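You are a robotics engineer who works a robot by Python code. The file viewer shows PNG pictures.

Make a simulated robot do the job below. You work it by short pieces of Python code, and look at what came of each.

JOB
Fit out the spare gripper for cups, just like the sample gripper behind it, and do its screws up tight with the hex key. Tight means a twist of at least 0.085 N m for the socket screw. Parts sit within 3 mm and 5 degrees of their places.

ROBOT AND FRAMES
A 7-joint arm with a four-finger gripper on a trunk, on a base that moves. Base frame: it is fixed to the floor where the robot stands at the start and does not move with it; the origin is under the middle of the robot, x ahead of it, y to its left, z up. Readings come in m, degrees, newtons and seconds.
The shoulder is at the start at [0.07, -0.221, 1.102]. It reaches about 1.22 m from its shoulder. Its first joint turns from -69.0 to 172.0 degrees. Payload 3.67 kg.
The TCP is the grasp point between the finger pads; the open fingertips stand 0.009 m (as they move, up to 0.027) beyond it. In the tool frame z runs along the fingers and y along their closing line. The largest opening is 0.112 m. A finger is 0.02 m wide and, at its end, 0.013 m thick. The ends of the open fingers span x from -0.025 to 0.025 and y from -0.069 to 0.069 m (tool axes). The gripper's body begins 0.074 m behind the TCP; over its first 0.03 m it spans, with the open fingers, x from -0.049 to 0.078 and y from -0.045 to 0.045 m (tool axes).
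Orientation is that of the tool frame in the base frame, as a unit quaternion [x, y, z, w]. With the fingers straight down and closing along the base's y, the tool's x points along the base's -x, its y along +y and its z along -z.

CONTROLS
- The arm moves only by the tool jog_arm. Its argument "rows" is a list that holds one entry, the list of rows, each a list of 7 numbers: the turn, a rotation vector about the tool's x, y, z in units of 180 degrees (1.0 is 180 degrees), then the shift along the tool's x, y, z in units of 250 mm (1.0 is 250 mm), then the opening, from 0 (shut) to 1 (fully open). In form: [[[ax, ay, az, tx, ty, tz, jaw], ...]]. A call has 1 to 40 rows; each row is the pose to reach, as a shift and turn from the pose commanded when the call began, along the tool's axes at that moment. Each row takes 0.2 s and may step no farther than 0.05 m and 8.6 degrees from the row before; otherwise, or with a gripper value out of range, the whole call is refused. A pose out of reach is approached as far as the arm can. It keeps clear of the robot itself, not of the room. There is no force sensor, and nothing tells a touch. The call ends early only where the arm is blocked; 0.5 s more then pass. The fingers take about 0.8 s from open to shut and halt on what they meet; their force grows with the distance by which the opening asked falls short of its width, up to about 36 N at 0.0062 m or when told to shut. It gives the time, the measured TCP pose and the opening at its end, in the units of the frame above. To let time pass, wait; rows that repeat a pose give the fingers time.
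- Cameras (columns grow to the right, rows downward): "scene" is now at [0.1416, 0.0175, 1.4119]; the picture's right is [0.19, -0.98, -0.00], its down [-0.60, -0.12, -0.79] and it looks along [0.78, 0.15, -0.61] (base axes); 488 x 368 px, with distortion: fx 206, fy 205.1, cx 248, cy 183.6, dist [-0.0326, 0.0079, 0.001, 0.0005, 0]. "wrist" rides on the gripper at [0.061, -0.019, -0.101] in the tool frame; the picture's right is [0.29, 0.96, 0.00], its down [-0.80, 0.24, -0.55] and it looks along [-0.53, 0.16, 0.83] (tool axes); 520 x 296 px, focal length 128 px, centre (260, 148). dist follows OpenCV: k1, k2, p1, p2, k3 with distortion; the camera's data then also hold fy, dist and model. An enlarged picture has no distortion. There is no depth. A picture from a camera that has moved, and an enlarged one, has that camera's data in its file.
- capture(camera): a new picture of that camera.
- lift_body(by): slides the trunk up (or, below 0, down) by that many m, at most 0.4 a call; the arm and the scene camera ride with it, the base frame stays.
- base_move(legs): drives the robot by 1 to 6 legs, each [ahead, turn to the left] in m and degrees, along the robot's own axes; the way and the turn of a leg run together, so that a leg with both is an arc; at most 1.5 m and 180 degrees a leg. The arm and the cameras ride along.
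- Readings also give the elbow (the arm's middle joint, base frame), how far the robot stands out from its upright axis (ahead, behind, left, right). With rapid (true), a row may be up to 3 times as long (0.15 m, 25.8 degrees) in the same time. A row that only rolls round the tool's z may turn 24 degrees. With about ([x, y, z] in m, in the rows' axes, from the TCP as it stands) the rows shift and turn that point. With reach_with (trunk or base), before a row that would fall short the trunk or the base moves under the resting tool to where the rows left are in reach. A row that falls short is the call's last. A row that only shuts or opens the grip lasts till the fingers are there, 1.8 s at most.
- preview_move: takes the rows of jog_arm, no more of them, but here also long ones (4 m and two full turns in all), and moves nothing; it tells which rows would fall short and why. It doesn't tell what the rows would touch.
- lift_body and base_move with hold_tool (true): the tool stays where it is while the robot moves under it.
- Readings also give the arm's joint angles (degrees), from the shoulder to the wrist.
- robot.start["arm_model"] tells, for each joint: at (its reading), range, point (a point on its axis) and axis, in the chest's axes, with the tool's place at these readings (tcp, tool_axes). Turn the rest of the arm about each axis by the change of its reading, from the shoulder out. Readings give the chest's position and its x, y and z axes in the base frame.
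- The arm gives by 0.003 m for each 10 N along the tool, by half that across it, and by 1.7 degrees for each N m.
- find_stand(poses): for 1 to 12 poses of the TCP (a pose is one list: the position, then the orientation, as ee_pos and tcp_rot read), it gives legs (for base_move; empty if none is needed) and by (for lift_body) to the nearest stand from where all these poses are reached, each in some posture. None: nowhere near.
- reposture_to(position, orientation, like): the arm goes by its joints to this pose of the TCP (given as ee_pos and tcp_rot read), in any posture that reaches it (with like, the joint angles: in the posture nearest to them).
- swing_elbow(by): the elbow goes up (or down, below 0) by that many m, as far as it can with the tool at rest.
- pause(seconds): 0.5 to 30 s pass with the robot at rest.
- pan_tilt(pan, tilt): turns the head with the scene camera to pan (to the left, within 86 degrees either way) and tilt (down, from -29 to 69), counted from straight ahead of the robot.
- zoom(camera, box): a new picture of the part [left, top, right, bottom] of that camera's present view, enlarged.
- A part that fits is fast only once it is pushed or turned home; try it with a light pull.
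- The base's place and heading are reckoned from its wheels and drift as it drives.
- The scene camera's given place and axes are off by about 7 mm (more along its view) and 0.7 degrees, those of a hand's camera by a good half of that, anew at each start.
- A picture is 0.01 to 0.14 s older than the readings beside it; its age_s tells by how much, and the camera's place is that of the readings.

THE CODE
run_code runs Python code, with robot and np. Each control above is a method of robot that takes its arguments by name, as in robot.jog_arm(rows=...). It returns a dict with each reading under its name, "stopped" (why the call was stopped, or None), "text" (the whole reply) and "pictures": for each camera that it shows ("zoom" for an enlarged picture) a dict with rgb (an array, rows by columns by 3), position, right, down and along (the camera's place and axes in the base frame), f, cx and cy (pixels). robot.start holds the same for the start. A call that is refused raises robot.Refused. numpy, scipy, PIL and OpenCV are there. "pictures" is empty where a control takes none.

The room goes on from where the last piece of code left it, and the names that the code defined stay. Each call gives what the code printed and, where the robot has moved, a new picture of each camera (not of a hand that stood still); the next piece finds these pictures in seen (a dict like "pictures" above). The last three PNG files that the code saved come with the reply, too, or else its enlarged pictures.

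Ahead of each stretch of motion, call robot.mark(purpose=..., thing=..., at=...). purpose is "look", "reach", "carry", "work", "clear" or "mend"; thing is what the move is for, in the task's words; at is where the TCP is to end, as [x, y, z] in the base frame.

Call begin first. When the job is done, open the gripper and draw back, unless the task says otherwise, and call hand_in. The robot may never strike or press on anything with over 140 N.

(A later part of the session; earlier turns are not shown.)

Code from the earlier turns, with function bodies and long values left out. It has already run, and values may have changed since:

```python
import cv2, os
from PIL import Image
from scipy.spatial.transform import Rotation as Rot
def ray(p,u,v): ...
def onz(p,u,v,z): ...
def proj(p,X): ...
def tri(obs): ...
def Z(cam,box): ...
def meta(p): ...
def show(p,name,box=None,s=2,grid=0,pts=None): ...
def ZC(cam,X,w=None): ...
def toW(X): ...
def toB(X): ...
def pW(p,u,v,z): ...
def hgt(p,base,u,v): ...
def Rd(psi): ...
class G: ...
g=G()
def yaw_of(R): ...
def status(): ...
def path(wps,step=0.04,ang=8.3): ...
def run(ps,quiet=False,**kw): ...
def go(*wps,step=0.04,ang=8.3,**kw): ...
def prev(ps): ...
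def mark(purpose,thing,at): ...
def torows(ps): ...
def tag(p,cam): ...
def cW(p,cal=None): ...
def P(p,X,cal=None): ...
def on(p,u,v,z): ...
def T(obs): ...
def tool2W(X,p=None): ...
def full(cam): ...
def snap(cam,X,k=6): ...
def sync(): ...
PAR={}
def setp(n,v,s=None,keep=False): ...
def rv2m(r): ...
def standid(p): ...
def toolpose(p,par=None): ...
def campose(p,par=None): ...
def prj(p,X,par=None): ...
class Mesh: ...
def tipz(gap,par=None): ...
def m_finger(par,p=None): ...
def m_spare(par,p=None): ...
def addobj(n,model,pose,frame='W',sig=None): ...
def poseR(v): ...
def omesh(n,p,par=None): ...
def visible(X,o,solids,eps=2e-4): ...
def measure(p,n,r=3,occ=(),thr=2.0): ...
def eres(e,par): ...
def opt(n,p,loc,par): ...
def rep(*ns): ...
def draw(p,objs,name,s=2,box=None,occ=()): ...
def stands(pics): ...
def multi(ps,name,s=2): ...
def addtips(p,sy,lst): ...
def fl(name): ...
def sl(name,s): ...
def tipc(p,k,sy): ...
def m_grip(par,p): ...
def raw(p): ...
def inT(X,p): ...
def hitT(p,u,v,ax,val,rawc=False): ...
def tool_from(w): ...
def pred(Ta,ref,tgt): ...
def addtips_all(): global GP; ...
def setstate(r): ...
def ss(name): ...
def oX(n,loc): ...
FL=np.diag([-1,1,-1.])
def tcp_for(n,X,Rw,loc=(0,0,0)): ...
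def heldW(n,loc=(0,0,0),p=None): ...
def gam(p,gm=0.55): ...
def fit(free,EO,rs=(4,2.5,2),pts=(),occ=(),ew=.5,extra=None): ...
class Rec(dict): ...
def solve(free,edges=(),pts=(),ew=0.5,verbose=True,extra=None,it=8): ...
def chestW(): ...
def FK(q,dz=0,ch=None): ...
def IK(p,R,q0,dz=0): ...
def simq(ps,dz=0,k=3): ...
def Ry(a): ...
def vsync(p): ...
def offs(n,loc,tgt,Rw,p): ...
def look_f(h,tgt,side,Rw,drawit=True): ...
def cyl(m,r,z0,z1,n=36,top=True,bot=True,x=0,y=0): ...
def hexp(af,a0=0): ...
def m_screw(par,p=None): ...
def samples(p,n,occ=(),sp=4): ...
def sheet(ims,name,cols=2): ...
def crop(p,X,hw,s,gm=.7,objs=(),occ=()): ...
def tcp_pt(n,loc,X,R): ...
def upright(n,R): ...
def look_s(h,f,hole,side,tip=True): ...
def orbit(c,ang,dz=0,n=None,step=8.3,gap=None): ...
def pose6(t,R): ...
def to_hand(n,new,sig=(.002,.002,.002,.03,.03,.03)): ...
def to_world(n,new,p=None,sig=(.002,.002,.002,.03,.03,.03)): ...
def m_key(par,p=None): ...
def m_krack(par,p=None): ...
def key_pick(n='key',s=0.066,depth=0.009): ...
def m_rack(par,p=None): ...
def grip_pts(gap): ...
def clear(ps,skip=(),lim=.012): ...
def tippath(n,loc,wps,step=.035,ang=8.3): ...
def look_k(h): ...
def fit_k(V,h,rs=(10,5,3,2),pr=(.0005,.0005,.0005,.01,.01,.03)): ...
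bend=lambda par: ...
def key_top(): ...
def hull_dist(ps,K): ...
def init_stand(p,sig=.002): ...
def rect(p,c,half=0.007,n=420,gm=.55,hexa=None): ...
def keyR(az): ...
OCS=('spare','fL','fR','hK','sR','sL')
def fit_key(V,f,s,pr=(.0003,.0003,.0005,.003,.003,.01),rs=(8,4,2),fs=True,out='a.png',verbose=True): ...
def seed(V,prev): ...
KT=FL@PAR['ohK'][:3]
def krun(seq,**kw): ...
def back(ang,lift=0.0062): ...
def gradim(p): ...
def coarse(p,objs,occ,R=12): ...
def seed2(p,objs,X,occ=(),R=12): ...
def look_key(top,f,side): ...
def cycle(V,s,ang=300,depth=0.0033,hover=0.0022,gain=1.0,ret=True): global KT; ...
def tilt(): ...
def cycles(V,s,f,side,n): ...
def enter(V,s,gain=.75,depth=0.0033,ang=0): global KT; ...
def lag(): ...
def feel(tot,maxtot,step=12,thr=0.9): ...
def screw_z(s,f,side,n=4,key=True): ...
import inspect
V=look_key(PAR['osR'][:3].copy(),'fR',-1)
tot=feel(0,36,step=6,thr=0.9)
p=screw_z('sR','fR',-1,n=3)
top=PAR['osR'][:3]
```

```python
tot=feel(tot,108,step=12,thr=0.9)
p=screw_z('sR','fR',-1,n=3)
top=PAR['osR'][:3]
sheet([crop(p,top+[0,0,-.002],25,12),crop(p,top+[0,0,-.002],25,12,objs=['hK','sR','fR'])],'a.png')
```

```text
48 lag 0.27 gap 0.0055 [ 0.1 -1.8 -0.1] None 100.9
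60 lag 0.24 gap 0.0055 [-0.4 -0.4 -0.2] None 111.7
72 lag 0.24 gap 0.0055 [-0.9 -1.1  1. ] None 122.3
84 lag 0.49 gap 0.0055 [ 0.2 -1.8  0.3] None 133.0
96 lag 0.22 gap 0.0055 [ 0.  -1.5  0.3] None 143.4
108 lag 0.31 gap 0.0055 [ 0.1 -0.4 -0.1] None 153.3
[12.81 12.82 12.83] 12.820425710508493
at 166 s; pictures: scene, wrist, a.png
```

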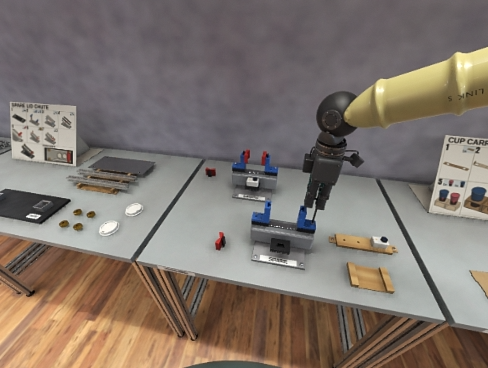

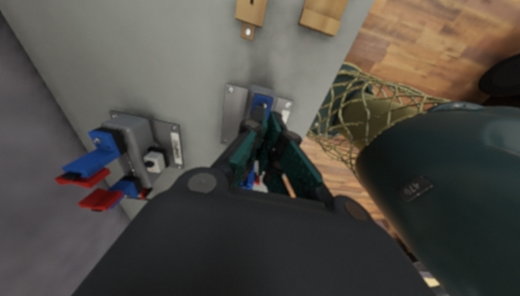

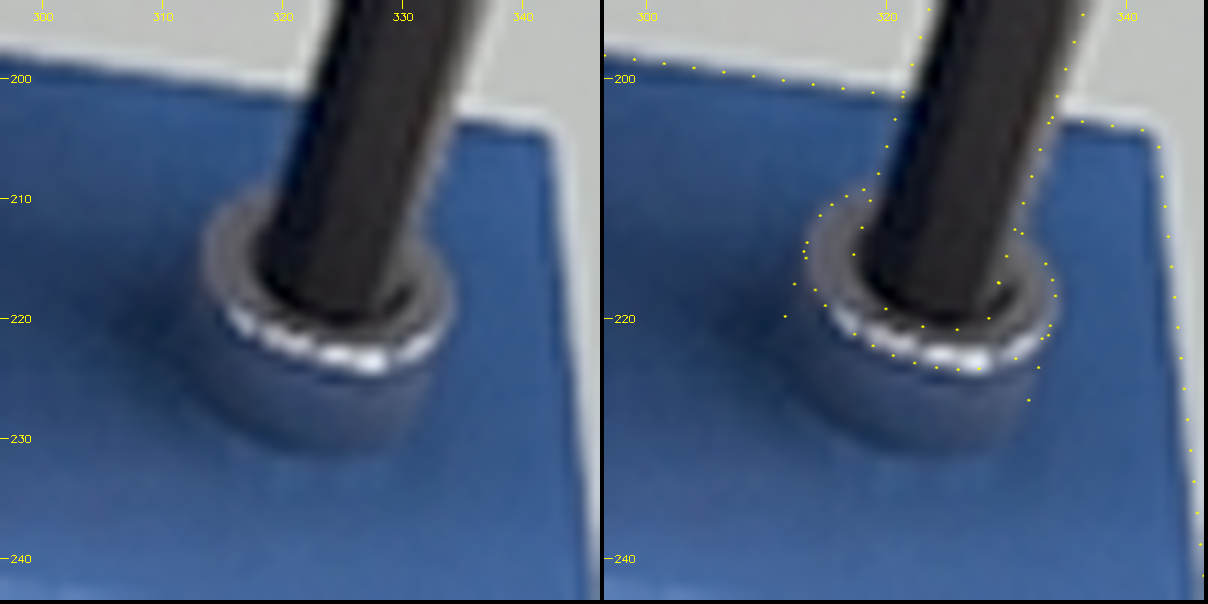

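```python
status()
print(yaw_of(g.cR),PAR['osL'],KT)
print([ (j.get('range'),j.get('at')) for j in robot.start['arm_model']['joints']] if 'joints' in robot.start['arm_model'] else robot.start['arm_model'])
```

```text
t 165.7 pW [ 0.8055 -0.1125  1.0611] yaw 87.97 gap 0.0055 err mm [ 0.1 -0.4 -0.1] deg [0.29 0.12 0.31] q [148.6, 29.0, 44.3, 121.6, 132.0, 62.4, 153.3] stop None
87.66391660414365 [0.8036 0.0425 0.9757 0.     0.     0.0436] [ 0.0092 -0.0001  0.0946]
{'at': [123.43, -0.5, 97.24, 96.5, 123.95, 92.12, -80.11], 'range': [[-66.0, 170.0], [-23.0, 147.0], [-147.0, 147.0], [2.0, 144.0], [-164.0, 164.0], [-115.0, 115.0], [-172.0, 172.0]], 'point': [[0.0698, -0.1361, 0.0001], [0.0698, -0.2214, 0.0001], [0.2, -0.22, 0.0861], [0.5009, -0.1805, 0.2903], [0.5047, -0.0249, 0.3164], [0.449, 0.2965, 0.3286], [0.449, 0.2965, 0.2736]], 'axis': [[0.0, -1.0, 0.0001], [0.551, -0.0001, -0.8345], [0.8345, 0.0088, 0.551], [-0.5457, -0.1259, 0.8285], [-0.1707, 0.9846, 0.0372], [-0.9853, -0.1708, -0.0008], [0.0008, 0.0003, -1.0]], 'slides': [False, False, False, False, False, False, False], 'tcp': [0.4492, 0.2966, 0.1071], 'tool_axes': [[-1.0, 0.0009, -0.0008], [0.0009, 1.0, 0.0003], [0.0008, 0.0003, -1.0]]}
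at 166 s; pictures: none, as the robot has not moved
```

```python
def kposes(seq):
    out=[]
    for a,d in seq:
        X=g.cp+g.cR.apply(KT)+d;R=g.cR*Rot.from_euler('z',a,degrees=True);out.append((X-R.apply(KT),R,g.cj))
    return out
X0=g.cp+g.cR.apply(KT);topL=PAR['osL'][:3].copy()
def seqL(az):
    tot_=(az-(yaw_of(g.cR)-360))
    D=topL+[0,0,0.006]-X0
    seq=[(-2,np.array([0,0,0.003])),(-3,np.array([0,0,0.008]))]
    n=int(np.ceil((tot_-3)/24.5))
    # arc over the uprights
    P=np.array([[0,0,0.008],[0,-0.002,0.045],[0,0.004,0.066],[D[0]*.3,0.03,0.076],[D[0]*.7,D[1]-0.03,0.076],[D[0],D[1]-0.004,0.066],[D[0],D[1]+0.001,0.045],D])
    s=np.r_[0,np.cumsum(np.linalg.norm(np.diff(P,axis=0),axis=1))];s/=s[-1]
    for i in range(1,n+1):
        f=i/n;d=np.array([np.interp(f,s,P[:,k]) for k in range(3)]);seq.append((-3-(tot_-3)*f,d))
    return seq
sq=seqL(62.5)
for a,d in sq: print(round(a,1),np.round(X0+d,4))
ps=kposes(sq+[(sq[-1][0]+20*i,sq[-1][1]) for i in range(1,19)])
simq(ps,k=2)
```

```text
-2 [ 0.805  -0.1214  0.9696]
-3 [ 0.805  -0.1214  0.9746]
-26.7 [ 0.805  -0.1224  0.9938]
-50.4 [ 0.805  -0.1229  1.013 ]
-74.1 [ 0.805  -0.1176  1.0316]
-97.8 [ 0.8047 -0.1003  1.0391]
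-121.5 [ 0.8045 -0.0817  1.0426]
-145.2 [ 0.8044 -0.0624  1.0426]
-168.9 [ 0.8043 -0.0431  1.0426]
-192.6 [ 0.8042 -0.0239  1.0426]
-216.3 [ 0.8041 -0.0046  1.0426]
-240.0 [0.804  0.0145 1.0418]
-263.7 [0.8037 0.0325 1.0348]
-287.4 [0.8036 0.0415 1.02  ]
-311.1 [0.8036 0.0431 1.0009]
-334.8 [0.8036 0.0425 0.9817]
0 [149.  29.  45. 122. 132.  63. 152.] 0.0 [ 0.57 -0.48  1.48]
2 [147.  32.  49. 121. 131.  68. 129.] 0.0 [ 0.57 -0.51  1.47]
4 [144.  36.  58. 119. 129.  76.  85.] 0.0 [ 0.58 -0.53  1.44]
6 [137.  36.  67. 118. 127.  81.  42.] 0.0 [ 0.62 -0.53  1.41]
8 [128.  34.  78. 115. 122.  87.   1.] 0.0 [ 0.67 -0.51  1.37]
10 [117.  30.  91. 112. 117.  94. -40.] 0.0 [ 0.72 -0.48  1.31]
12 [108.  25.  99. 110. 112. 100. -83.] 0.0 [ 0.77 -0.44  1.26]
14 [ 103.   23.  101.  111.  108.  100. -128.] 0.0 [ 0.78 -0.42  1.22]
16 [ 107.   24.   95.  112.  109.   95. -133.] 0.0 [ 0.77 -0.43  1.25]
18 [119.  24.  82. 112. 116.  84. -97.] 0.0 [ 0.74 -0.43  1.33]
20 [129.  22.  70. 112. 123.  75. -63.] 0.0 [ 0.7  -0.42  1.4 ]
22 [138.  19.  61. 113. 131.  68. -28.] 0.0 [ 0.66 -0.39  1.46]
24 [145.  15.  53. 114. 138.  62.   6.] 0.0 [ 0.62 -0.36  1.5 ]
26 [150.  11.  48. 114. 145.  57.  40.] 0.0 [ 0.59 -0.32  1.53]
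28 [154.   7.  44. 114. 152.  54.  75.] 0.0 [ 0.56 -0.29  1.55]
30 [154.   5.  43. 113. 154.  54. 113.] 0.0 [ 0.56 -0.28  1.56]
32 [156.   3.  41. 112. 158.  53. 149.] 0.0 [ 0.54 -0.25  1.56]
33 [158.   0.  38. 112. 163.  52. 165.] 0.0 [ 0.53 -0.23  1.57]
at 166 s; pictures: none, as the robot has not moved
```

```python
mark('carry','hex key to the left socket screw',kposes(sq)[-1][0])
r=krun(sq,rapid=True)
V=look_key(topL,'fL',1)
fit_key(V,'fL','sL')
print(g.r['joint angles'],lag())
```

```text
t 169.3 pW [0.807  0.0505 1.0753] yaw 62.70 gap 0.0055 err mm [-0.8 -0.2 -0.9] deg [-0.05  0.16  0.2 ] q [104.0, 23.3, 98.4, 111.8, 107.6, 98.0, -151.6] stop None
seed [1 0]
edge med [('fL', 185, 0.32), ('fL', 116, 0.4), ('spare', 270, 0.13), ('fR', 175, 0.32), ('fL', 198, 0.32), ('spare', 177, 0.26), ('hK', 16, 0.31), ('hK', 45, 0.16), ('sL', 33, 0.51)]
ohK [ -9.09  -0.13 -94.01] [-0.26 -0.44  0.16] +- [0.09 0.07 0.32] [0.09 0.12 0.56]
osL [803.59  42.47 975.92] [ 0.  -0.   2.5] +- [0.05 0.05 0.19] [0.06 0.06 0.06]
tS0.8070_0.0505_1.0753 [0.35 0.17 0.3 ] [-0.06  0.04 -0.18] +- [0.04 0.05 0.13] [0.03 0.02 0.04]
sS0.8070_0.0505_1.0753 [-0.43  0.21  0.21] [ 0.04  0.   -0.03] +- [0.22 0.22 0.2 ] [0.02 0.02 0.02]
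tip-top [-0.7357 -0.1979  5.7443] axis [-0.003  -0.0016  1.    ] az 62.678305646191724 actual-cmd [-0.4334 -0.0735 -0.6393]
[104.0, 23.3, 98.4, 111.8, 107.6, 98.0, -151.6] 0.20084760143705274
at 169 s; pictures: scene, wrist, a.png
```

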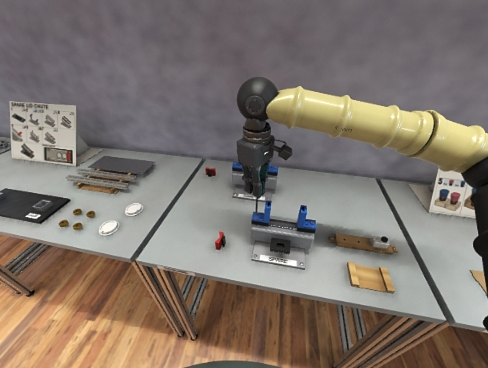

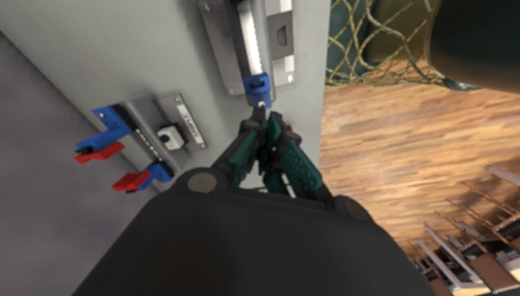

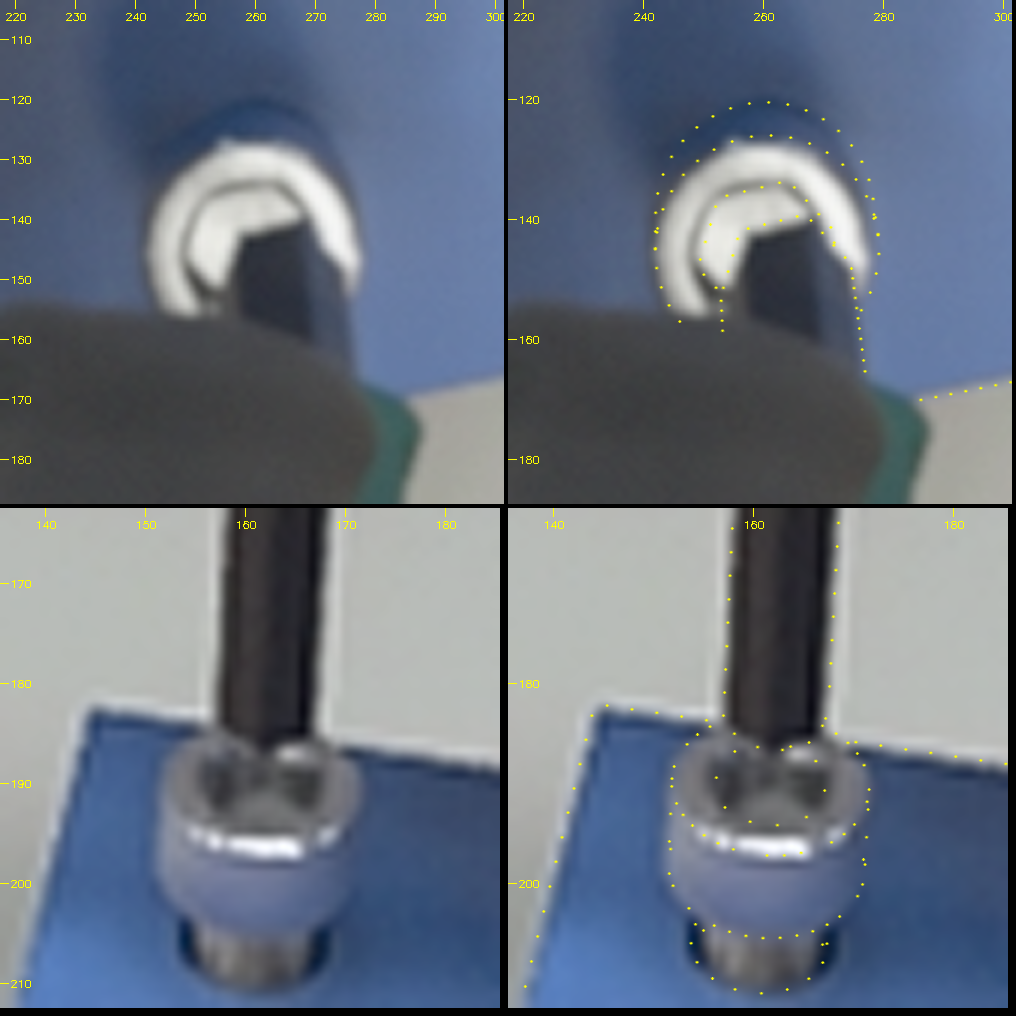

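```python
p=screw_z('sR','fR',-1,n=4)
top=PAR['osR'][:3]
pw=snap('wrist',top,6)
sheet([crop(p,top+[0,0,-.002],22,14),crop(p,top+[0,0,-.002],22,14,objs=['sR','fR']),crop(pw,top,30,10),crop(pw,top,30,10,objs=['sR','fR'])],'a.png')
print([k for k in PAR if k.startswith('o')])
```

```text
[12.86 12.83 12.82 12.86] 12.841064601816331
['ogrip', 'of1', 'ospare', 'oh1', 'of1b', 'osample', 'of2', 'of1c', 'oh1b', 'ofR', 'oh2', 'ofL', 'orack', 'osA', 'osB', 'ohA', 'osL', 'ohB', 'okrack', 'okey', 'ohk', 'okeyS', 'ohK', 'osR', 'osmL', 'ossmL', 'osmR', 'ossmR']
at 169 s; pictures: a.png
```

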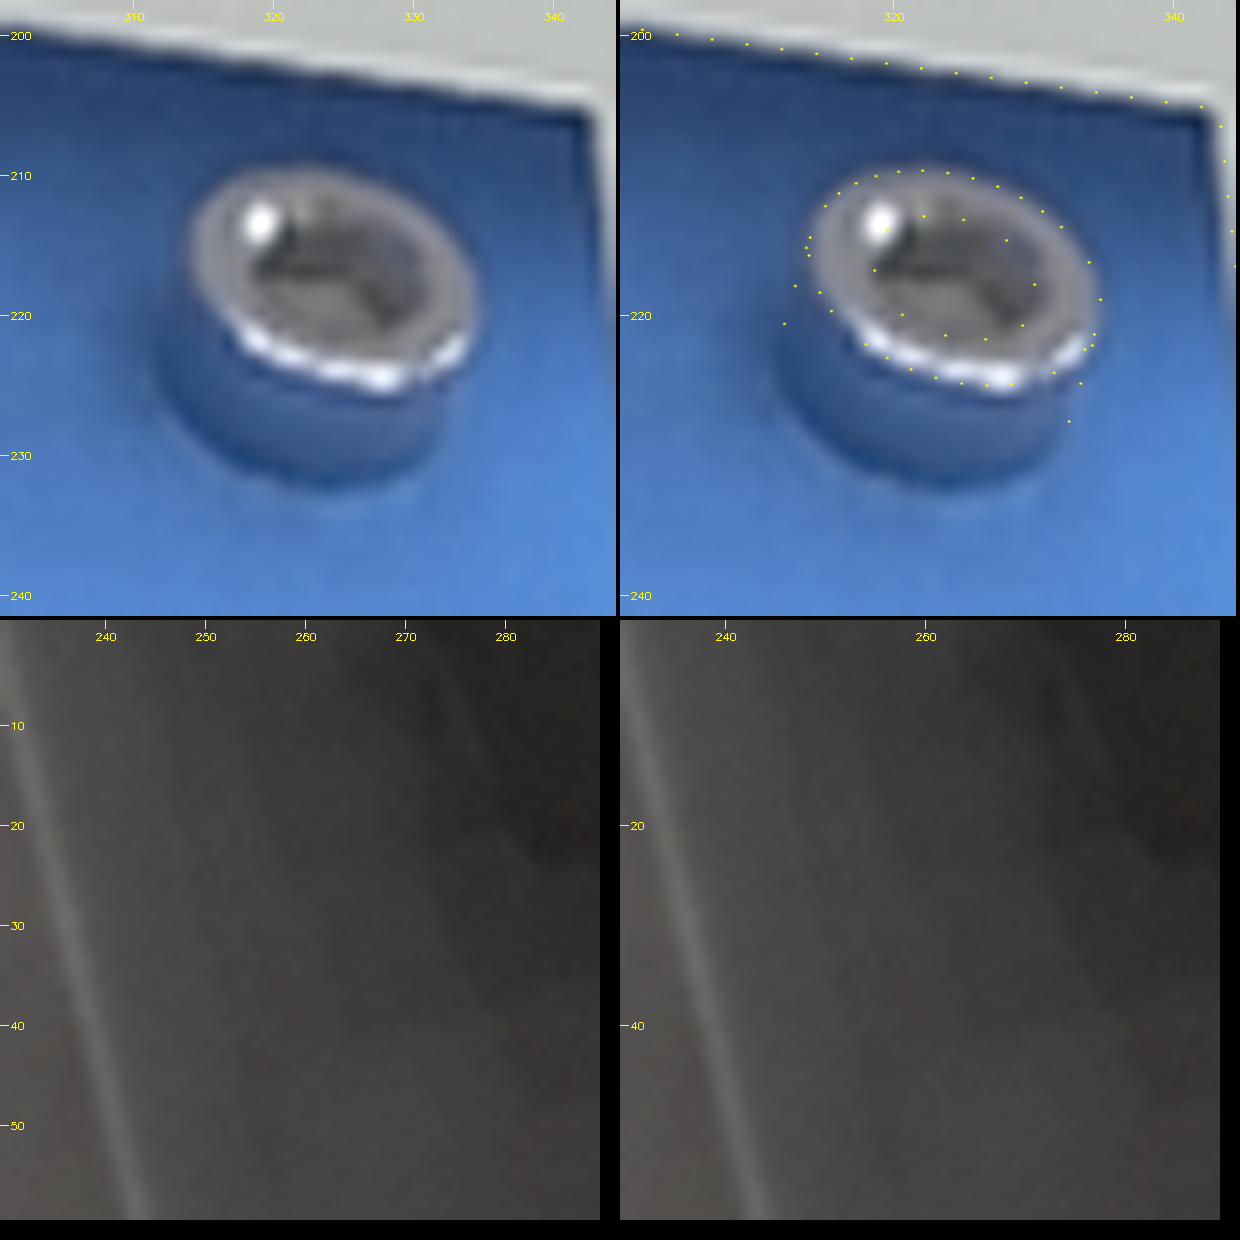

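```python
def avg_rect(s,f,side,dz,n=8,half=0.006):
    acc=0
    for k in range(n):
        p=snap('scene',PAR['o'+s][:3]+[0.0007*k,0.0005*k,0.0],6)
        acc=acc+rect(p,PAR['o'+s][:3]+[0,0,dz],half=half,n=600,gm=.8).astype(float)
    return (acc/n).astype(np.uint8)
a=avg_rect('sR','fR',-1,-0.0036)
def hexov(im,az,half=0.006,col=(255,255,0),af=.0053):
    n=im.shape[0];im=im.copy()
    P_=np.array([[(n-1)/2-y/half*n/2,(n-1)/2-x/half*n/2] for x,y in hexp(af,np.radians(az))]);cv2.polylines(im,[np.int32(P_*16)],True,col,1,cv2.LINE_AA,4);return im
b=avg_rect('sL','fL',1,-0.0036)
sheet([a,hexov(hexov(a,32.2),15.7,col=(255,0,0)),b,hexov(b,2.5)],'a.png')
```

```text
at 169 s; pictures: a.png
```

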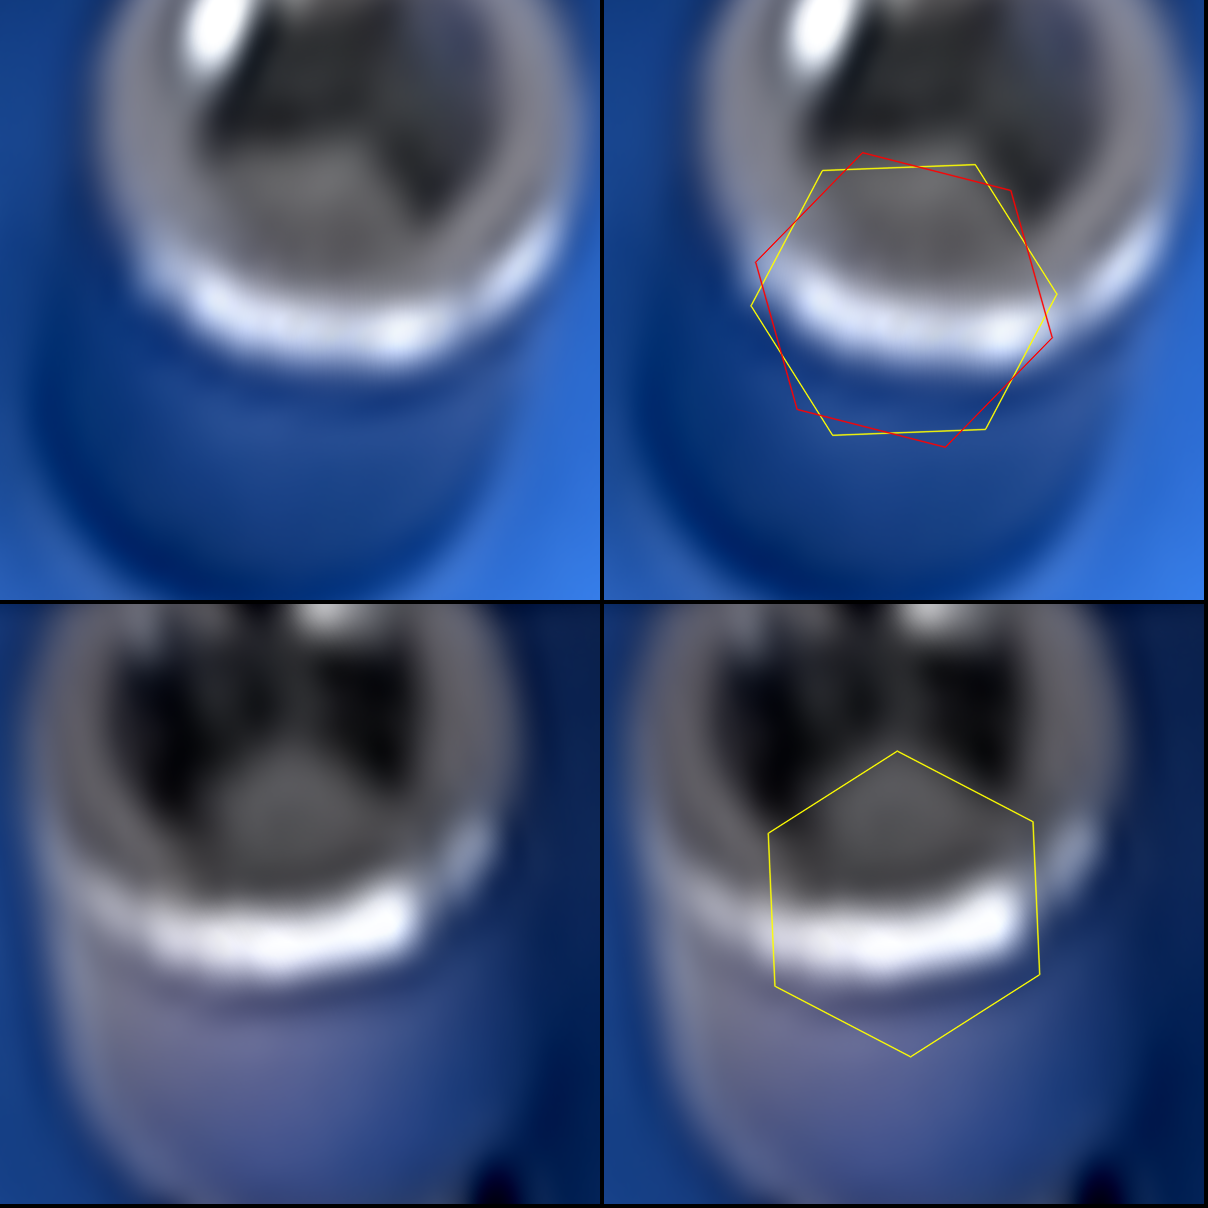

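```python
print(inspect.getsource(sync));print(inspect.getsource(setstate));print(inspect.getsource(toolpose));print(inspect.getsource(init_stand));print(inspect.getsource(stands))
ks=[k for k in PAR if k.startswith('tS')]
for k in ks[-22:]: print(k,np.round(PAR[k][:3]*1e3,2),np.round(np.degrees(PAR[k][3:]),2))
print(g.r['text'])
```

```text
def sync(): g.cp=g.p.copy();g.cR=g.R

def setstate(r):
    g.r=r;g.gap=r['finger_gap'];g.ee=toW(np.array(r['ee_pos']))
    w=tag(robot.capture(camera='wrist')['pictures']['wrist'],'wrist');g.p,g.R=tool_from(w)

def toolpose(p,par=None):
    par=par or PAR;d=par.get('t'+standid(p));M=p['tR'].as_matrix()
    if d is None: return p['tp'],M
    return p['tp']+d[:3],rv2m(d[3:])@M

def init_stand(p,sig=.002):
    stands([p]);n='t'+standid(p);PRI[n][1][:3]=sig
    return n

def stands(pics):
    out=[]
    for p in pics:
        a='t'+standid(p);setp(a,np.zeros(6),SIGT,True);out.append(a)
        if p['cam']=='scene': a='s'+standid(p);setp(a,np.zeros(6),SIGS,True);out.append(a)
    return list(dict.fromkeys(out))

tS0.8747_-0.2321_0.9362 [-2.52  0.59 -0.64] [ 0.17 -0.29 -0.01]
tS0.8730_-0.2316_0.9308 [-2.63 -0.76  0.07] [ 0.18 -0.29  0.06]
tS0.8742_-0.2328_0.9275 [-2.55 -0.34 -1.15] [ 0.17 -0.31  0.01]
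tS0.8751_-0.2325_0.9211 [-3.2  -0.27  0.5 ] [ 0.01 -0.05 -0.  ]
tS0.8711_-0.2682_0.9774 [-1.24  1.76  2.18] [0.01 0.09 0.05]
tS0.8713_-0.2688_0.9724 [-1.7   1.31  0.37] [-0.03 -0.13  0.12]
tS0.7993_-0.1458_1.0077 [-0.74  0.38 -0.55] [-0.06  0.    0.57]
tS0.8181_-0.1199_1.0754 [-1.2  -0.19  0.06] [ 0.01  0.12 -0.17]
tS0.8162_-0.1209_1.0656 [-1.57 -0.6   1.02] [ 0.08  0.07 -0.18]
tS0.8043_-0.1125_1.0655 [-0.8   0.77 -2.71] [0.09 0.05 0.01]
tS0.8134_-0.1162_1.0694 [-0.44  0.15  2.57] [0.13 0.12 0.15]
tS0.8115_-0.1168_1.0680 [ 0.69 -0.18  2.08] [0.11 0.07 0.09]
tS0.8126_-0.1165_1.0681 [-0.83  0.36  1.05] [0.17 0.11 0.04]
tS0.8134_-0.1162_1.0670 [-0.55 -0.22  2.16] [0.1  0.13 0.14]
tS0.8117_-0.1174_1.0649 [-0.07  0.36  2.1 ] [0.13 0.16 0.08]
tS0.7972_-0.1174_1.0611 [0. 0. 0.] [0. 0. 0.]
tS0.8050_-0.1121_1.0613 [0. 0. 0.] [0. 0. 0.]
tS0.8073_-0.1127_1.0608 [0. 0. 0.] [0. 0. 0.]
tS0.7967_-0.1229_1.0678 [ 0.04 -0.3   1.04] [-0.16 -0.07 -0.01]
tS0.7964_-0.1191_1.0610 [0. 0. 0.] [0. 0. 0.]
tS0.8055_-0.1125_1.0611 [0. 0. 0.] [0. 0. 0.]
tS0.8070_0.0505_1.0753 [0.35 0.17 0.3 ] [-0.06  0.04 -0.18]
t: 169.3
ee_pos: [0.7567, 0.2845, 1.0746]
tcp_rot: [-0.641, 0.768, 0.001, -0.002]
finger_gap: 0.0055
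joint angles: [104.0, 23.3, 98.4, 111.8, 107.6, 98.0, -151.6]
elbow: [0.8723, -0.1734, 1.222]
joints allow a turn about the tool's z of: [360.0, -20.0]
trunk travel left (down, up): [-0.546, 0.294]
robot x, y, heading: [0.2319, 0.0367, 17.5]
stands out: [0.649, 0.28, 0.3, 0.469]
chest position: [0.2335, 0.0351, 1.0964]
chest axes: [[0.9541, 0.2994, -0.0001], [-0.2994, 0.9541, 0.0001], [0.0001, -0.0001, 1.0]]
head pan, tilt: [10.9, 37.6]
at 169 s; pictures: none, as the robot has not moved
```

```python
KT=FL@PAR['ohK'][:3]
ps=kposes([(0,np.array([0,0,-0.009]))]+[(365*i/20,np.array([0,0,-0.009])) for i in range(1,21)])
print(robot.preview_move(rows=torows(ps))['text'])
p=screw_z('sL','fL',1,n=4)
```

```text
every row is in reach
[19.24 19.29 19.31 19.05] 19.223065056830357
at 169 s; pictures: scene, wrist, 688_zoom.png, 690_zoom.png, 692_zoom.png
```

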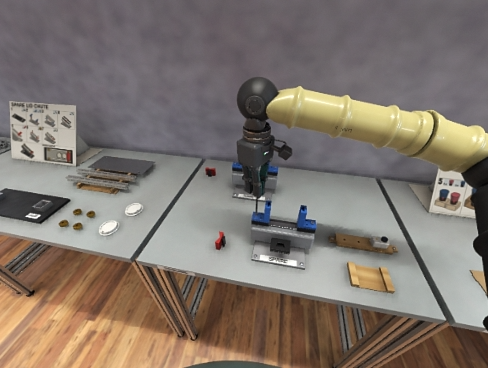

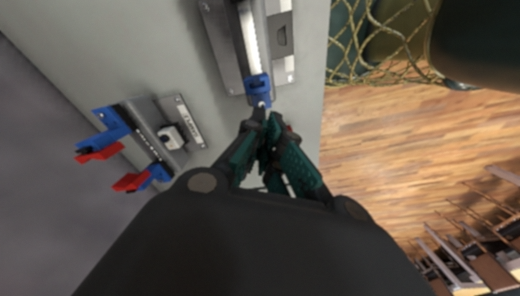

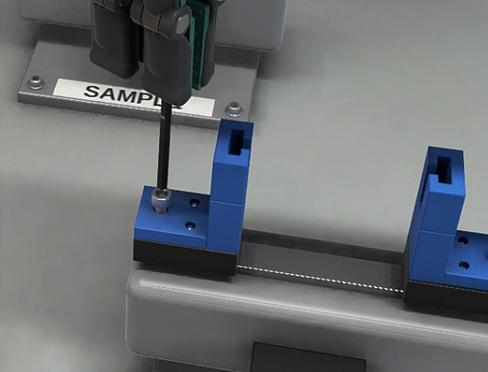

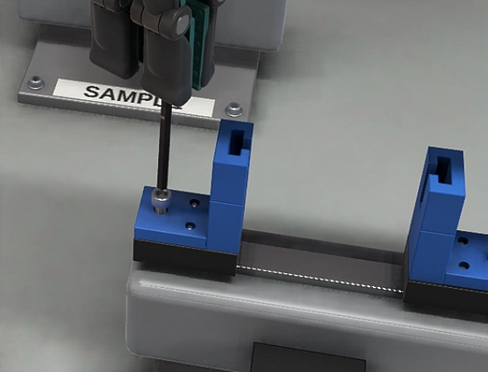

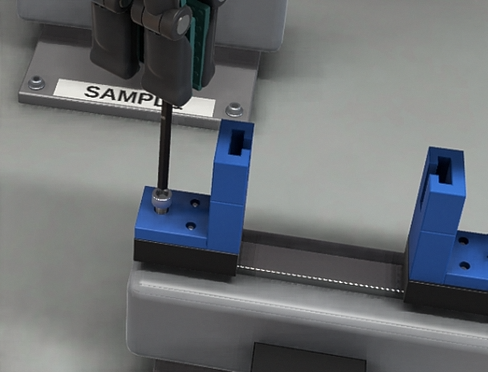

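```python
PAR['osL'][2]=0.9760
def cycle(V,s,ang=360,depth=0.0033,hover=0.0022,gain=1.0,ret=True):
    global KT
    vsync(V['s']);top=PAR['o'+s][:3];KT=FL@PAR['ohK'][:3]
    X=g.cp+g.cR.apply(KT)
    d=(top-X)*[gain,gain,1];z=lambda h:d+[0,0,h]
    n=int(np.ceil(ang/20));adv=ang/360*0.001
    seq=[(0,z(0.001)),(0,z(-0.0012)),(0,z(-depth))]+[((ang+4.5)*i/n,z(-depth-adv*i/n)) for i in range(1,n+1)]
    if ret:
        e=ang+4.5;m=int(np.ceil(ang/24.5))
        seq+=[(e,z(-depth-adv)),(e-3,z(-adv-0.0005)),(e-3,z(-adv+hover)),(e-3,z(-adv+hover))]+[((e-3)*(1-i/m),z(-adv+hover)) for i in range(1,m+1)]
    r=krun(seq,rapid=True);PAR['o'+s][2]-=adv
    return r
def cycles(V,s,f,side,n):
    ims=[]
    for k in range(n):
        z0=PAR['o'+s][2];r=cycle(V,s)
        V=look_key(PAR['o'+s][:3].copy(),f,side)
        fit_key(V,f,s,pr=(.0003,.0003,.0003,.002,.002,.01),rs=(3,2,2),out='/tmp/k.bmp');ims.append(np.array(Image.open('/tmp/k.bmp').resize((700,700))))
        adv=(z0-PAR['o'+s][2])*1e3;off=(heldW('hK',p=V['s'])[0]-PAR['o'+s][:3])*1e3;print('ADV',adv,'top',PAR['o'+s][2],'h',(PAR['o'+s][2]-PAR['o'+f][2])*1e3)
        if abs(adv-1)>.35 or np.linalg.norm(off[:2])>1.6 or abs(g.gap-.0055)>.0006 or r['stopped']: print('check');break
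    sheet(ims,'a.png');return V,k+1
mark('work','left socket screw',g.cp-[0,0,0.009])
V,k=cycles(V,'sL','fL',1,1)
```

```text
t 178.1 pW [0.8075 0.0488 1.0724] yaw 62.77 gap 0.0055 err mm [-0.6 -2.   1.2] deg [0.41 0.04 0.25] q [106.4, 23.7, 95.3, 111.9, 108.7, 95.0, -152.7] stop None
seed [ 3 -5]
edge med [('fL', 171, 0.36), ('fL', 125, 0.42), ('spare', 235, 0.23), ('fR', 171, 0.31), ('fL', 195, 0.31), ('spare', 179, 0.26), ('hK', 15, 0.45), ('hK', 45, 0.23), ('sL', 31, 0.34)]
ohK [ -9.76  -0.1  -94.  ] [-0.19 -0.36  0.25] +- [0.09 0.06 0.26] [0.09 0.1  0.56]
osL [803.59  42.47 975.08] [0.  0.  2.5] +- [0.05 0.05 0.2 ] [0.06 0.06 0.06]
tS0.8075_0.0488_1.0724 [ 1.37  1.42 -0.48] [-0.08  0.04 -0.15] +- [0.04 0.05 0.13] [0.03 0.02 0.04]
sS0.8075_0.0488_1.0724 [-0.51  0.21  0.32] [ 0.05  0.   -0.04] +- [0.22 0.22 0.2 ] [0.02 0.02 0.02]
tip-top [ 0.2789 -0.6754  2.8366] axis [ 0.0001 -0.0066  1.    ] az 62.87088582356485 actual-cmd [ 0.7263 -0.6131  0.749 ]
ADV 0.9172171361824244 top 0.9750827828638176 h 17.752000220776498
at 178 s; pictures: scene, wrist, a.png
```

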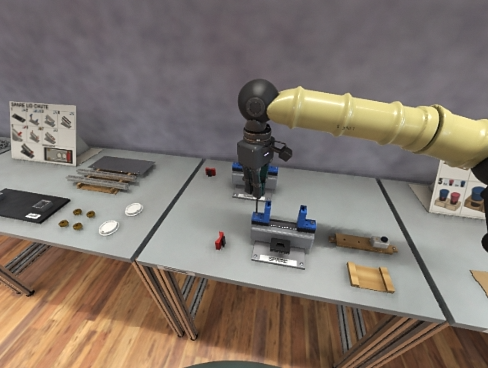

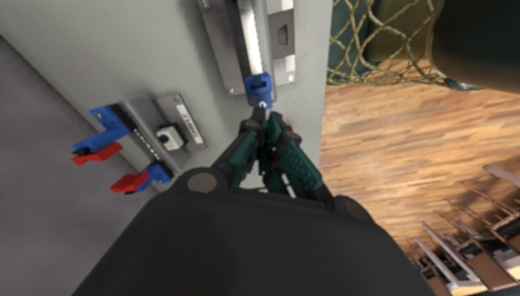

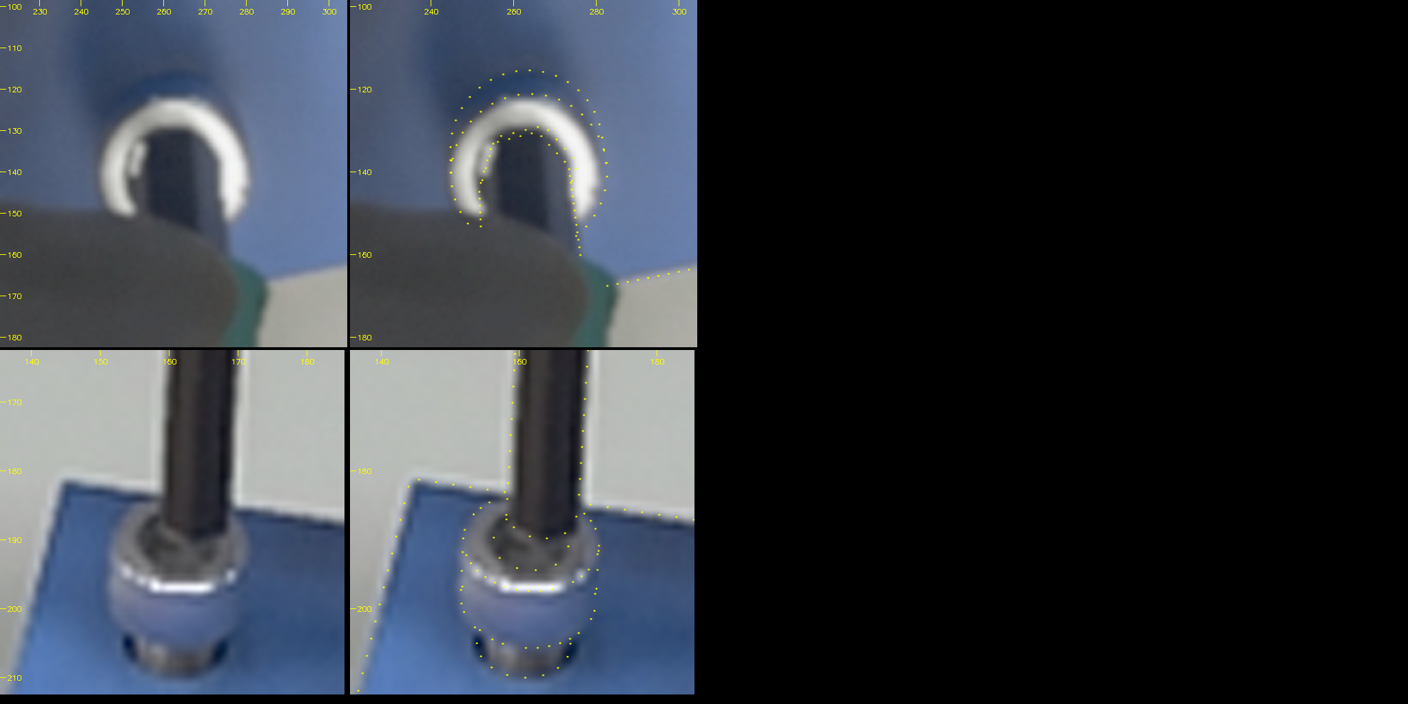

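```python
mark('work','left socket screw',g.cp-[0,0,0.006])
V,k=cycles(V,'sL','fL',1,4);print(k)
```

```text
t 186.7 pW [0.8082 0.0507 1.0685] yaw 62.63 gap 0.0055 err mm [-0.3 -0.2 -1.8] deg [-0.12 -0.11  0.01] q [106.7, 23.5, 94.9, 111.9, 108.7, 94.8, -152.4] stop None
seed [ 0 -2]
edge med [('fL', 182, 0.4), ('fL', 121, 0.48), ('spare', 247, 0.2), ('fR', 175, 0.33), ('fL', 196, 0.33), ('spare', 170, 0.27), ('hK', 16, 0.22), ('hK', 44, 0.31), ('sL', 29, 0.23)]
ohK [-10.22  -0.03 -94.03] [-0.24 -0.27  0.33] +- [0.08 0.06 0.26] [0.1  0.1  0.56]
osL [803.59  42.5  973.86] [ 0.  -0.   2.5] +- [0.05 0.05 0.18] [0.06 0.06 0.06]
tS0.8082_0.0507_1.0685 [0.1  0.65 1.39] [-0.09 -0.02 -0.11] +- [0.04 0.04 0.13] [0.03 0.02 0.04]
sS0.8082_0.0507_1.0685 [-0.44  0.19  0.26] [ 0.04  0.   -0.04] +- [0.22 0.22 0.2 ] [0.02 0.02 0.02]
tip-top [-0.3149 -0.318   2.0199] axis [-0.0022 -0.0011  1.    ] az 62.850619176730895 actual-cmd [-0.2333  0.4287 -0.3956]
ADV 1.2260341201590919 top 0.9738567487436585 h 16.525966100617406
t 195.6 pW [0.8093 0.0528 1.0695] yaw 62.69 gap 0.0055 err mm [0.6 1.1 0.5] deg [-0.02  0.08  0.17] q [106.6, 23.3, 95.0, 111.7, 108.8, 95.0, -152.4] stop None
seed [-1  1]
edge med [('fL', 187, 0.38), ('fL', 121, 0.44), ('spare', 253, 0.2), ('fR', 175, 0.33), ('fL', 202, 0.26), ('spare', 184, 0.32), ('hK', 18, 0.24), ('hK', 45, 0.41), ('sL', 29, 0.25)]
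ohK [-10.64  -0.03 -94.  ] [-0.3  -0.18  0.38] +- [0.08 0.06 0.26] [0.11 0.11 0.56]
osL [803.58  42.52 972.77] [ 0.  -0.   2.5] +- [0.05 0.05 0.19] [0.06 0.06 0.06]
tS0.8093_0.0528_1.0695 [-0.28 -0.11  0.01] [-0.12  0.02 -0.15] +- [0.04 0.04 0.13] [0.03 0.02 0.04]
sS0.8093_0.0528_1.0695 [-0.25  0.23  0.03] [ 0.05  0.   -0.03] +- [0.22 0.22 0.2 ] [0.02 0.02 0.02]
tip-top [0.0024 0.3439 2.855 ] axis [-0.0005  0.0031  1.    ] az 62.917881410491546 actual-cmd [0.3475 0.967  0.5047]
ADV 1.0878565733135614 top 0.9727688921703449 h 15.438109527303844
t 204.3 pW [0.8084 0.0501 1.0667] yaw 62.85 gap 0.0055 err mm [-0.5 -2.2 -1.2] deg [ 0.34 -0.25  0.31] q [106.4, 23.7, 94.7, 112.3, 108.4, 94.5, -152.5] stop None
seed [-3 -2]
edge med [('fL', 177, 0.4), ('fL', 123, 0.44), ('spare', 244, 0.21), ('fR', 175, 0.31), ('fL', 197, 0.29), ('spare', 182, 0.28), ('hK', 17, 0.32), ('hK', 42, 0.22), ('sL', 25, 0.32)]
ohK [-10.37  -0.11 -94.05] [-0.35 -0.06  0.44] +- [0.08 0.06 0.26] [0.11 0.1  0.56]
osL [803.58  42.53 971.5 ] [ 0.  -0.   2.5] +- [0.05 0.05 0.19] [0.06 0.06 0.06]
tS0.8084_0.0501_1.0667 [-0.51  0.92  0.59] [-0.08  0.1  -0.09] +- [0.04 0.04 0.13] [0.03 0.02 0.04]
sS0.8084_0.0501_1.0667 [-0.21  0.24  0.02] [ 0.05  0.   -0.03] +- [0.22 0.22 0.2 ] [0.02 0.02 0.02]
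tip-top [-0.564  -0.7215  1.7819] axis [-0.0031  0.0008  1.    ] az 63.19385174445498 actual-cmd [-1.0525 -1.3243 -0.5785]
ADV 1.2661402821226853 top 0.9715027518882222 h 14.17196924518116
t 213.7 pW [0.8084 0.0512 1.0662] yaw 62.83 gap 0.0055 err mm [-0.1 -0.5 -0.5] deg [-0.1  -0.01  0.08] q [106.6, 23.5, 94.6, 112.0, 108.5, 94.6, -152.6] stop None
seed [ 0 -1]
edge med [('fL', 188, 0.31), ('fL', 122, 0.39), ('spare', 243, 0.23), ('fR', 175, 0.32), ('fL', 192, 0.28), ('spare', 186, 0.29), ('hK', 19, 0.41), ('hK', 42, 0.27), ('sL', 31, 0.2)]
ohK [-10.71  -0.08 -94.18] [-0.39  0.04  0.5 ] +- [0.08 0.06 0.25] [0.11 0.1  0.56]
osL [803.58  42.55 970.81] [ 0.  -0.   2.5] +- [0.05 0.05 0.17] [0.06 0.06 0.06]
tS0.8084_0.0512_1.0662 [0.13 0.45 0.56] [-0.11  0.03 -0.15] +- [0.03 0.04 0.13] [0.03 0.02 0.03]
sS0.8084_0.0512_1.0662 [-0.2   0.22  0.  ] [ 0.06 -0.   -0.03] +- [0.22 0.22 0.2 ] [0.02 0.02 0.02]
tip-top [-0.161  -0.7177  1.8396] axis [-0.0026  0.0064  1.    ] az 63.19105728849264 actual-cmd [ 0.0647 -0.0747  0.038 ]
ADV 0.6975789636581853 top 0.970805172924564 h 13.474390281522975
4
at 214 s; pictures: scene, wrist, a.png
```

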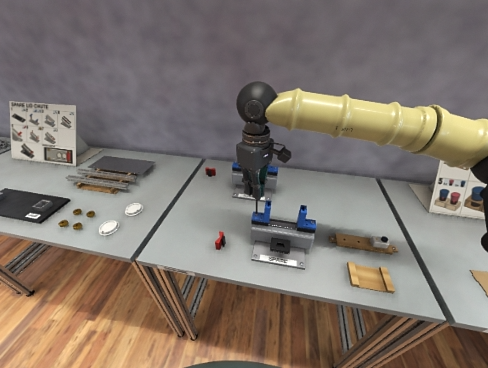

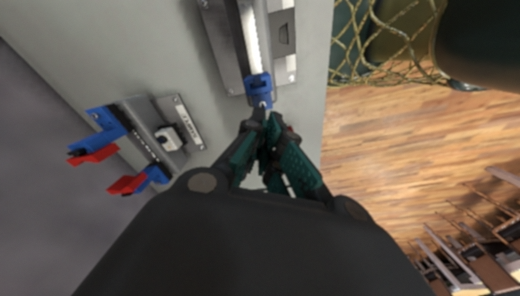

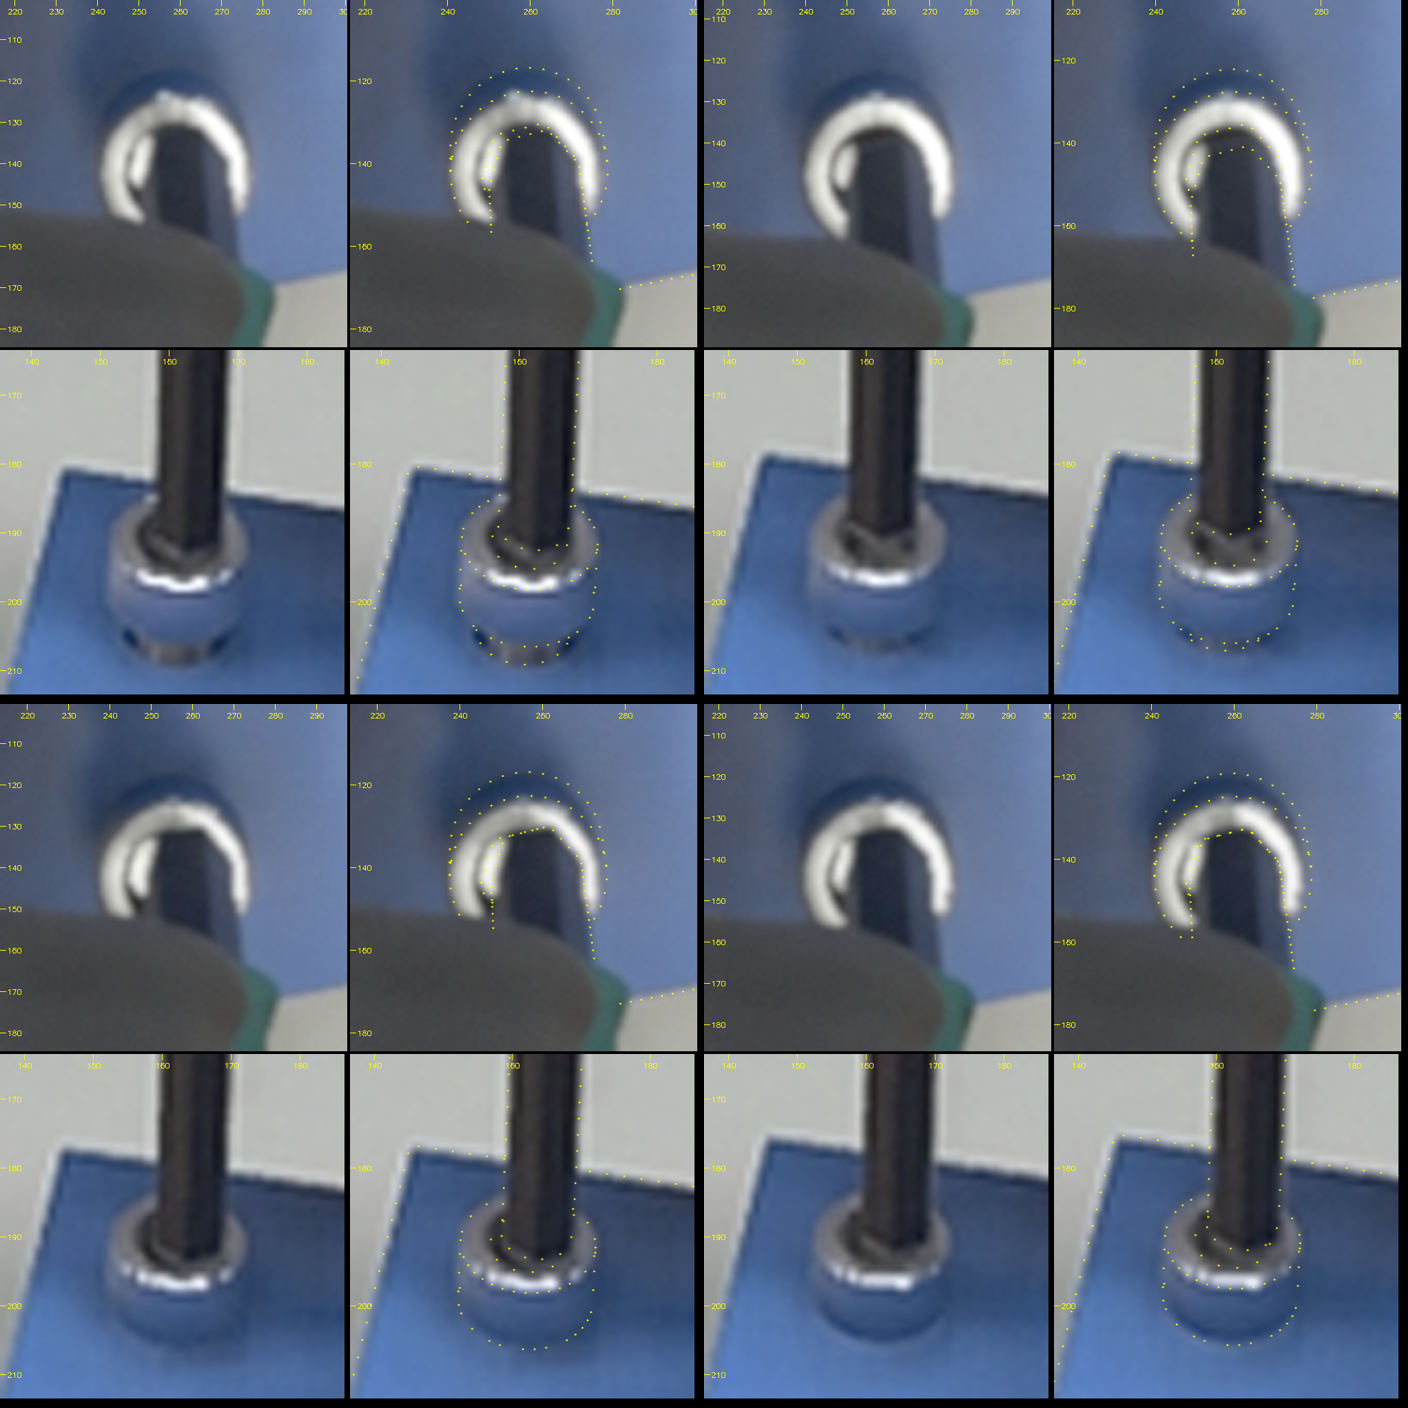

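```python
import io,contextlib
def quiet(f,*a,**k):
    with contextlib.redirect_stdout(io.StringIO()): return f(*a,**k)
LOG=[]
def probe(s,f,side,tot):
    top=PAR['o'+s][:3].copy()
    z0=PAR['o'+s][2]
    p=quiet(screw_z,s,f,side,n=2);h=(PAR['o'+s][2]-PAR['o'+f][2])*1e3
    w=snap('wrist',oX('spare',[0,side*0.03,0.0]),2.2);w6=snap('wrist',top,6)
    init_stand(w)
    try:
        quiet(seed2,w6,[f,'s'+f[1],'spare'],top,OCS)
        for r_ in (5,3,2): solve(stands([w]),[e for e in (measure(q,n,r_,OCS) for q,n in [(w,'fR'),(w,'fL'),(w,'spare'),(w6,f)]) if e is not None and len(e['A'])],verbose=False)
        t,M=toolpose(w);vl=(Rot.from_matrix(M)*g.cR.inv()).as_rotvec(degrees=True)
    except Exception as e: vl=np.zeros(3)*np.nan
    e=(g.R*g.cR.inv()).as_rotvec(degrees=True)
    LOG.append((s,tot,lag(),vl[2],h,g.gap,w6,p))
    print('%s %5.0f lag %.2f vis %.2f h %.2f gap %.4f tilt'%(s,tot,lag(),vl[2],h,g.gap),np.round(vl[:2],2),'dp',np.round((g.p-g.cp)*1e3,1),'q7',g.r['joint angles'][6])
def turn(step):
    n=int(np.ceil(step/8.3));seq=[(step*i/n,np.array([0,0,-step/360e3*i/n])) for i in range(1,n+1)]
    return quiet(krun,seq)
mark('work','left socket screw',g.cp-[0,0,0.006])
r=enter(V,'sL',ang=90);tot=90;PAR['osL'][2]-=0.00025
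probe('sL','fL',1,tot)
for i in range(5):
    r=turn(24);tot+=24;probe('sL','fL',1,tot)
    if LOG[-1][2]-LOG[0][2]>0.6 or g.gap>0.0061 or r['stopped']: break
```

```text
t 216.9 pW [0.8138 0.038  1.0616] yaw -27.36 gap 0.0055 err mm [0.5 0.2 0.2] deg [-0.07 -0.35 -0.04] q [114.7, 25.0, 84.9, 112.8, 112.6, 86.7, -66.0] stop None
sL    90 lag -0.04 vis -0.21 h 13.51 gap 0.0055 tilt [-0.1  -0.17] dp [0.5 0.2 0.2] q7 -66.0
sL   114 lag 0.39 vis 0.15 h 13.53 gap 0.0055 tilt [-0.27  0.15] dp [ 0.9  1.1 -0.8] q7 -43.6
sL   138 lag 0.29 vis 0.15 h 13.59 gap 0.0055 tilt [0.44 0.48] dp [-0.6 -0.3 -0.3] q7 -20.6
sL   162 lag 0.41 vis 0.24 h 13.48 gap 0.0055 tilt [0.27 0.31] dp [0.6 0.4 0. ] q7 2.5
sL   186 lag 1.73 vis 1.45 h 13.48 gap 0.0069 tilt [0.32 0.72] dp [ 1.  -0.1 -0.1] q7 23.9
at 221 s; pictures: scene, wrist, 781_zoom.png, 783_zoom.png, 785_zoom.png
```

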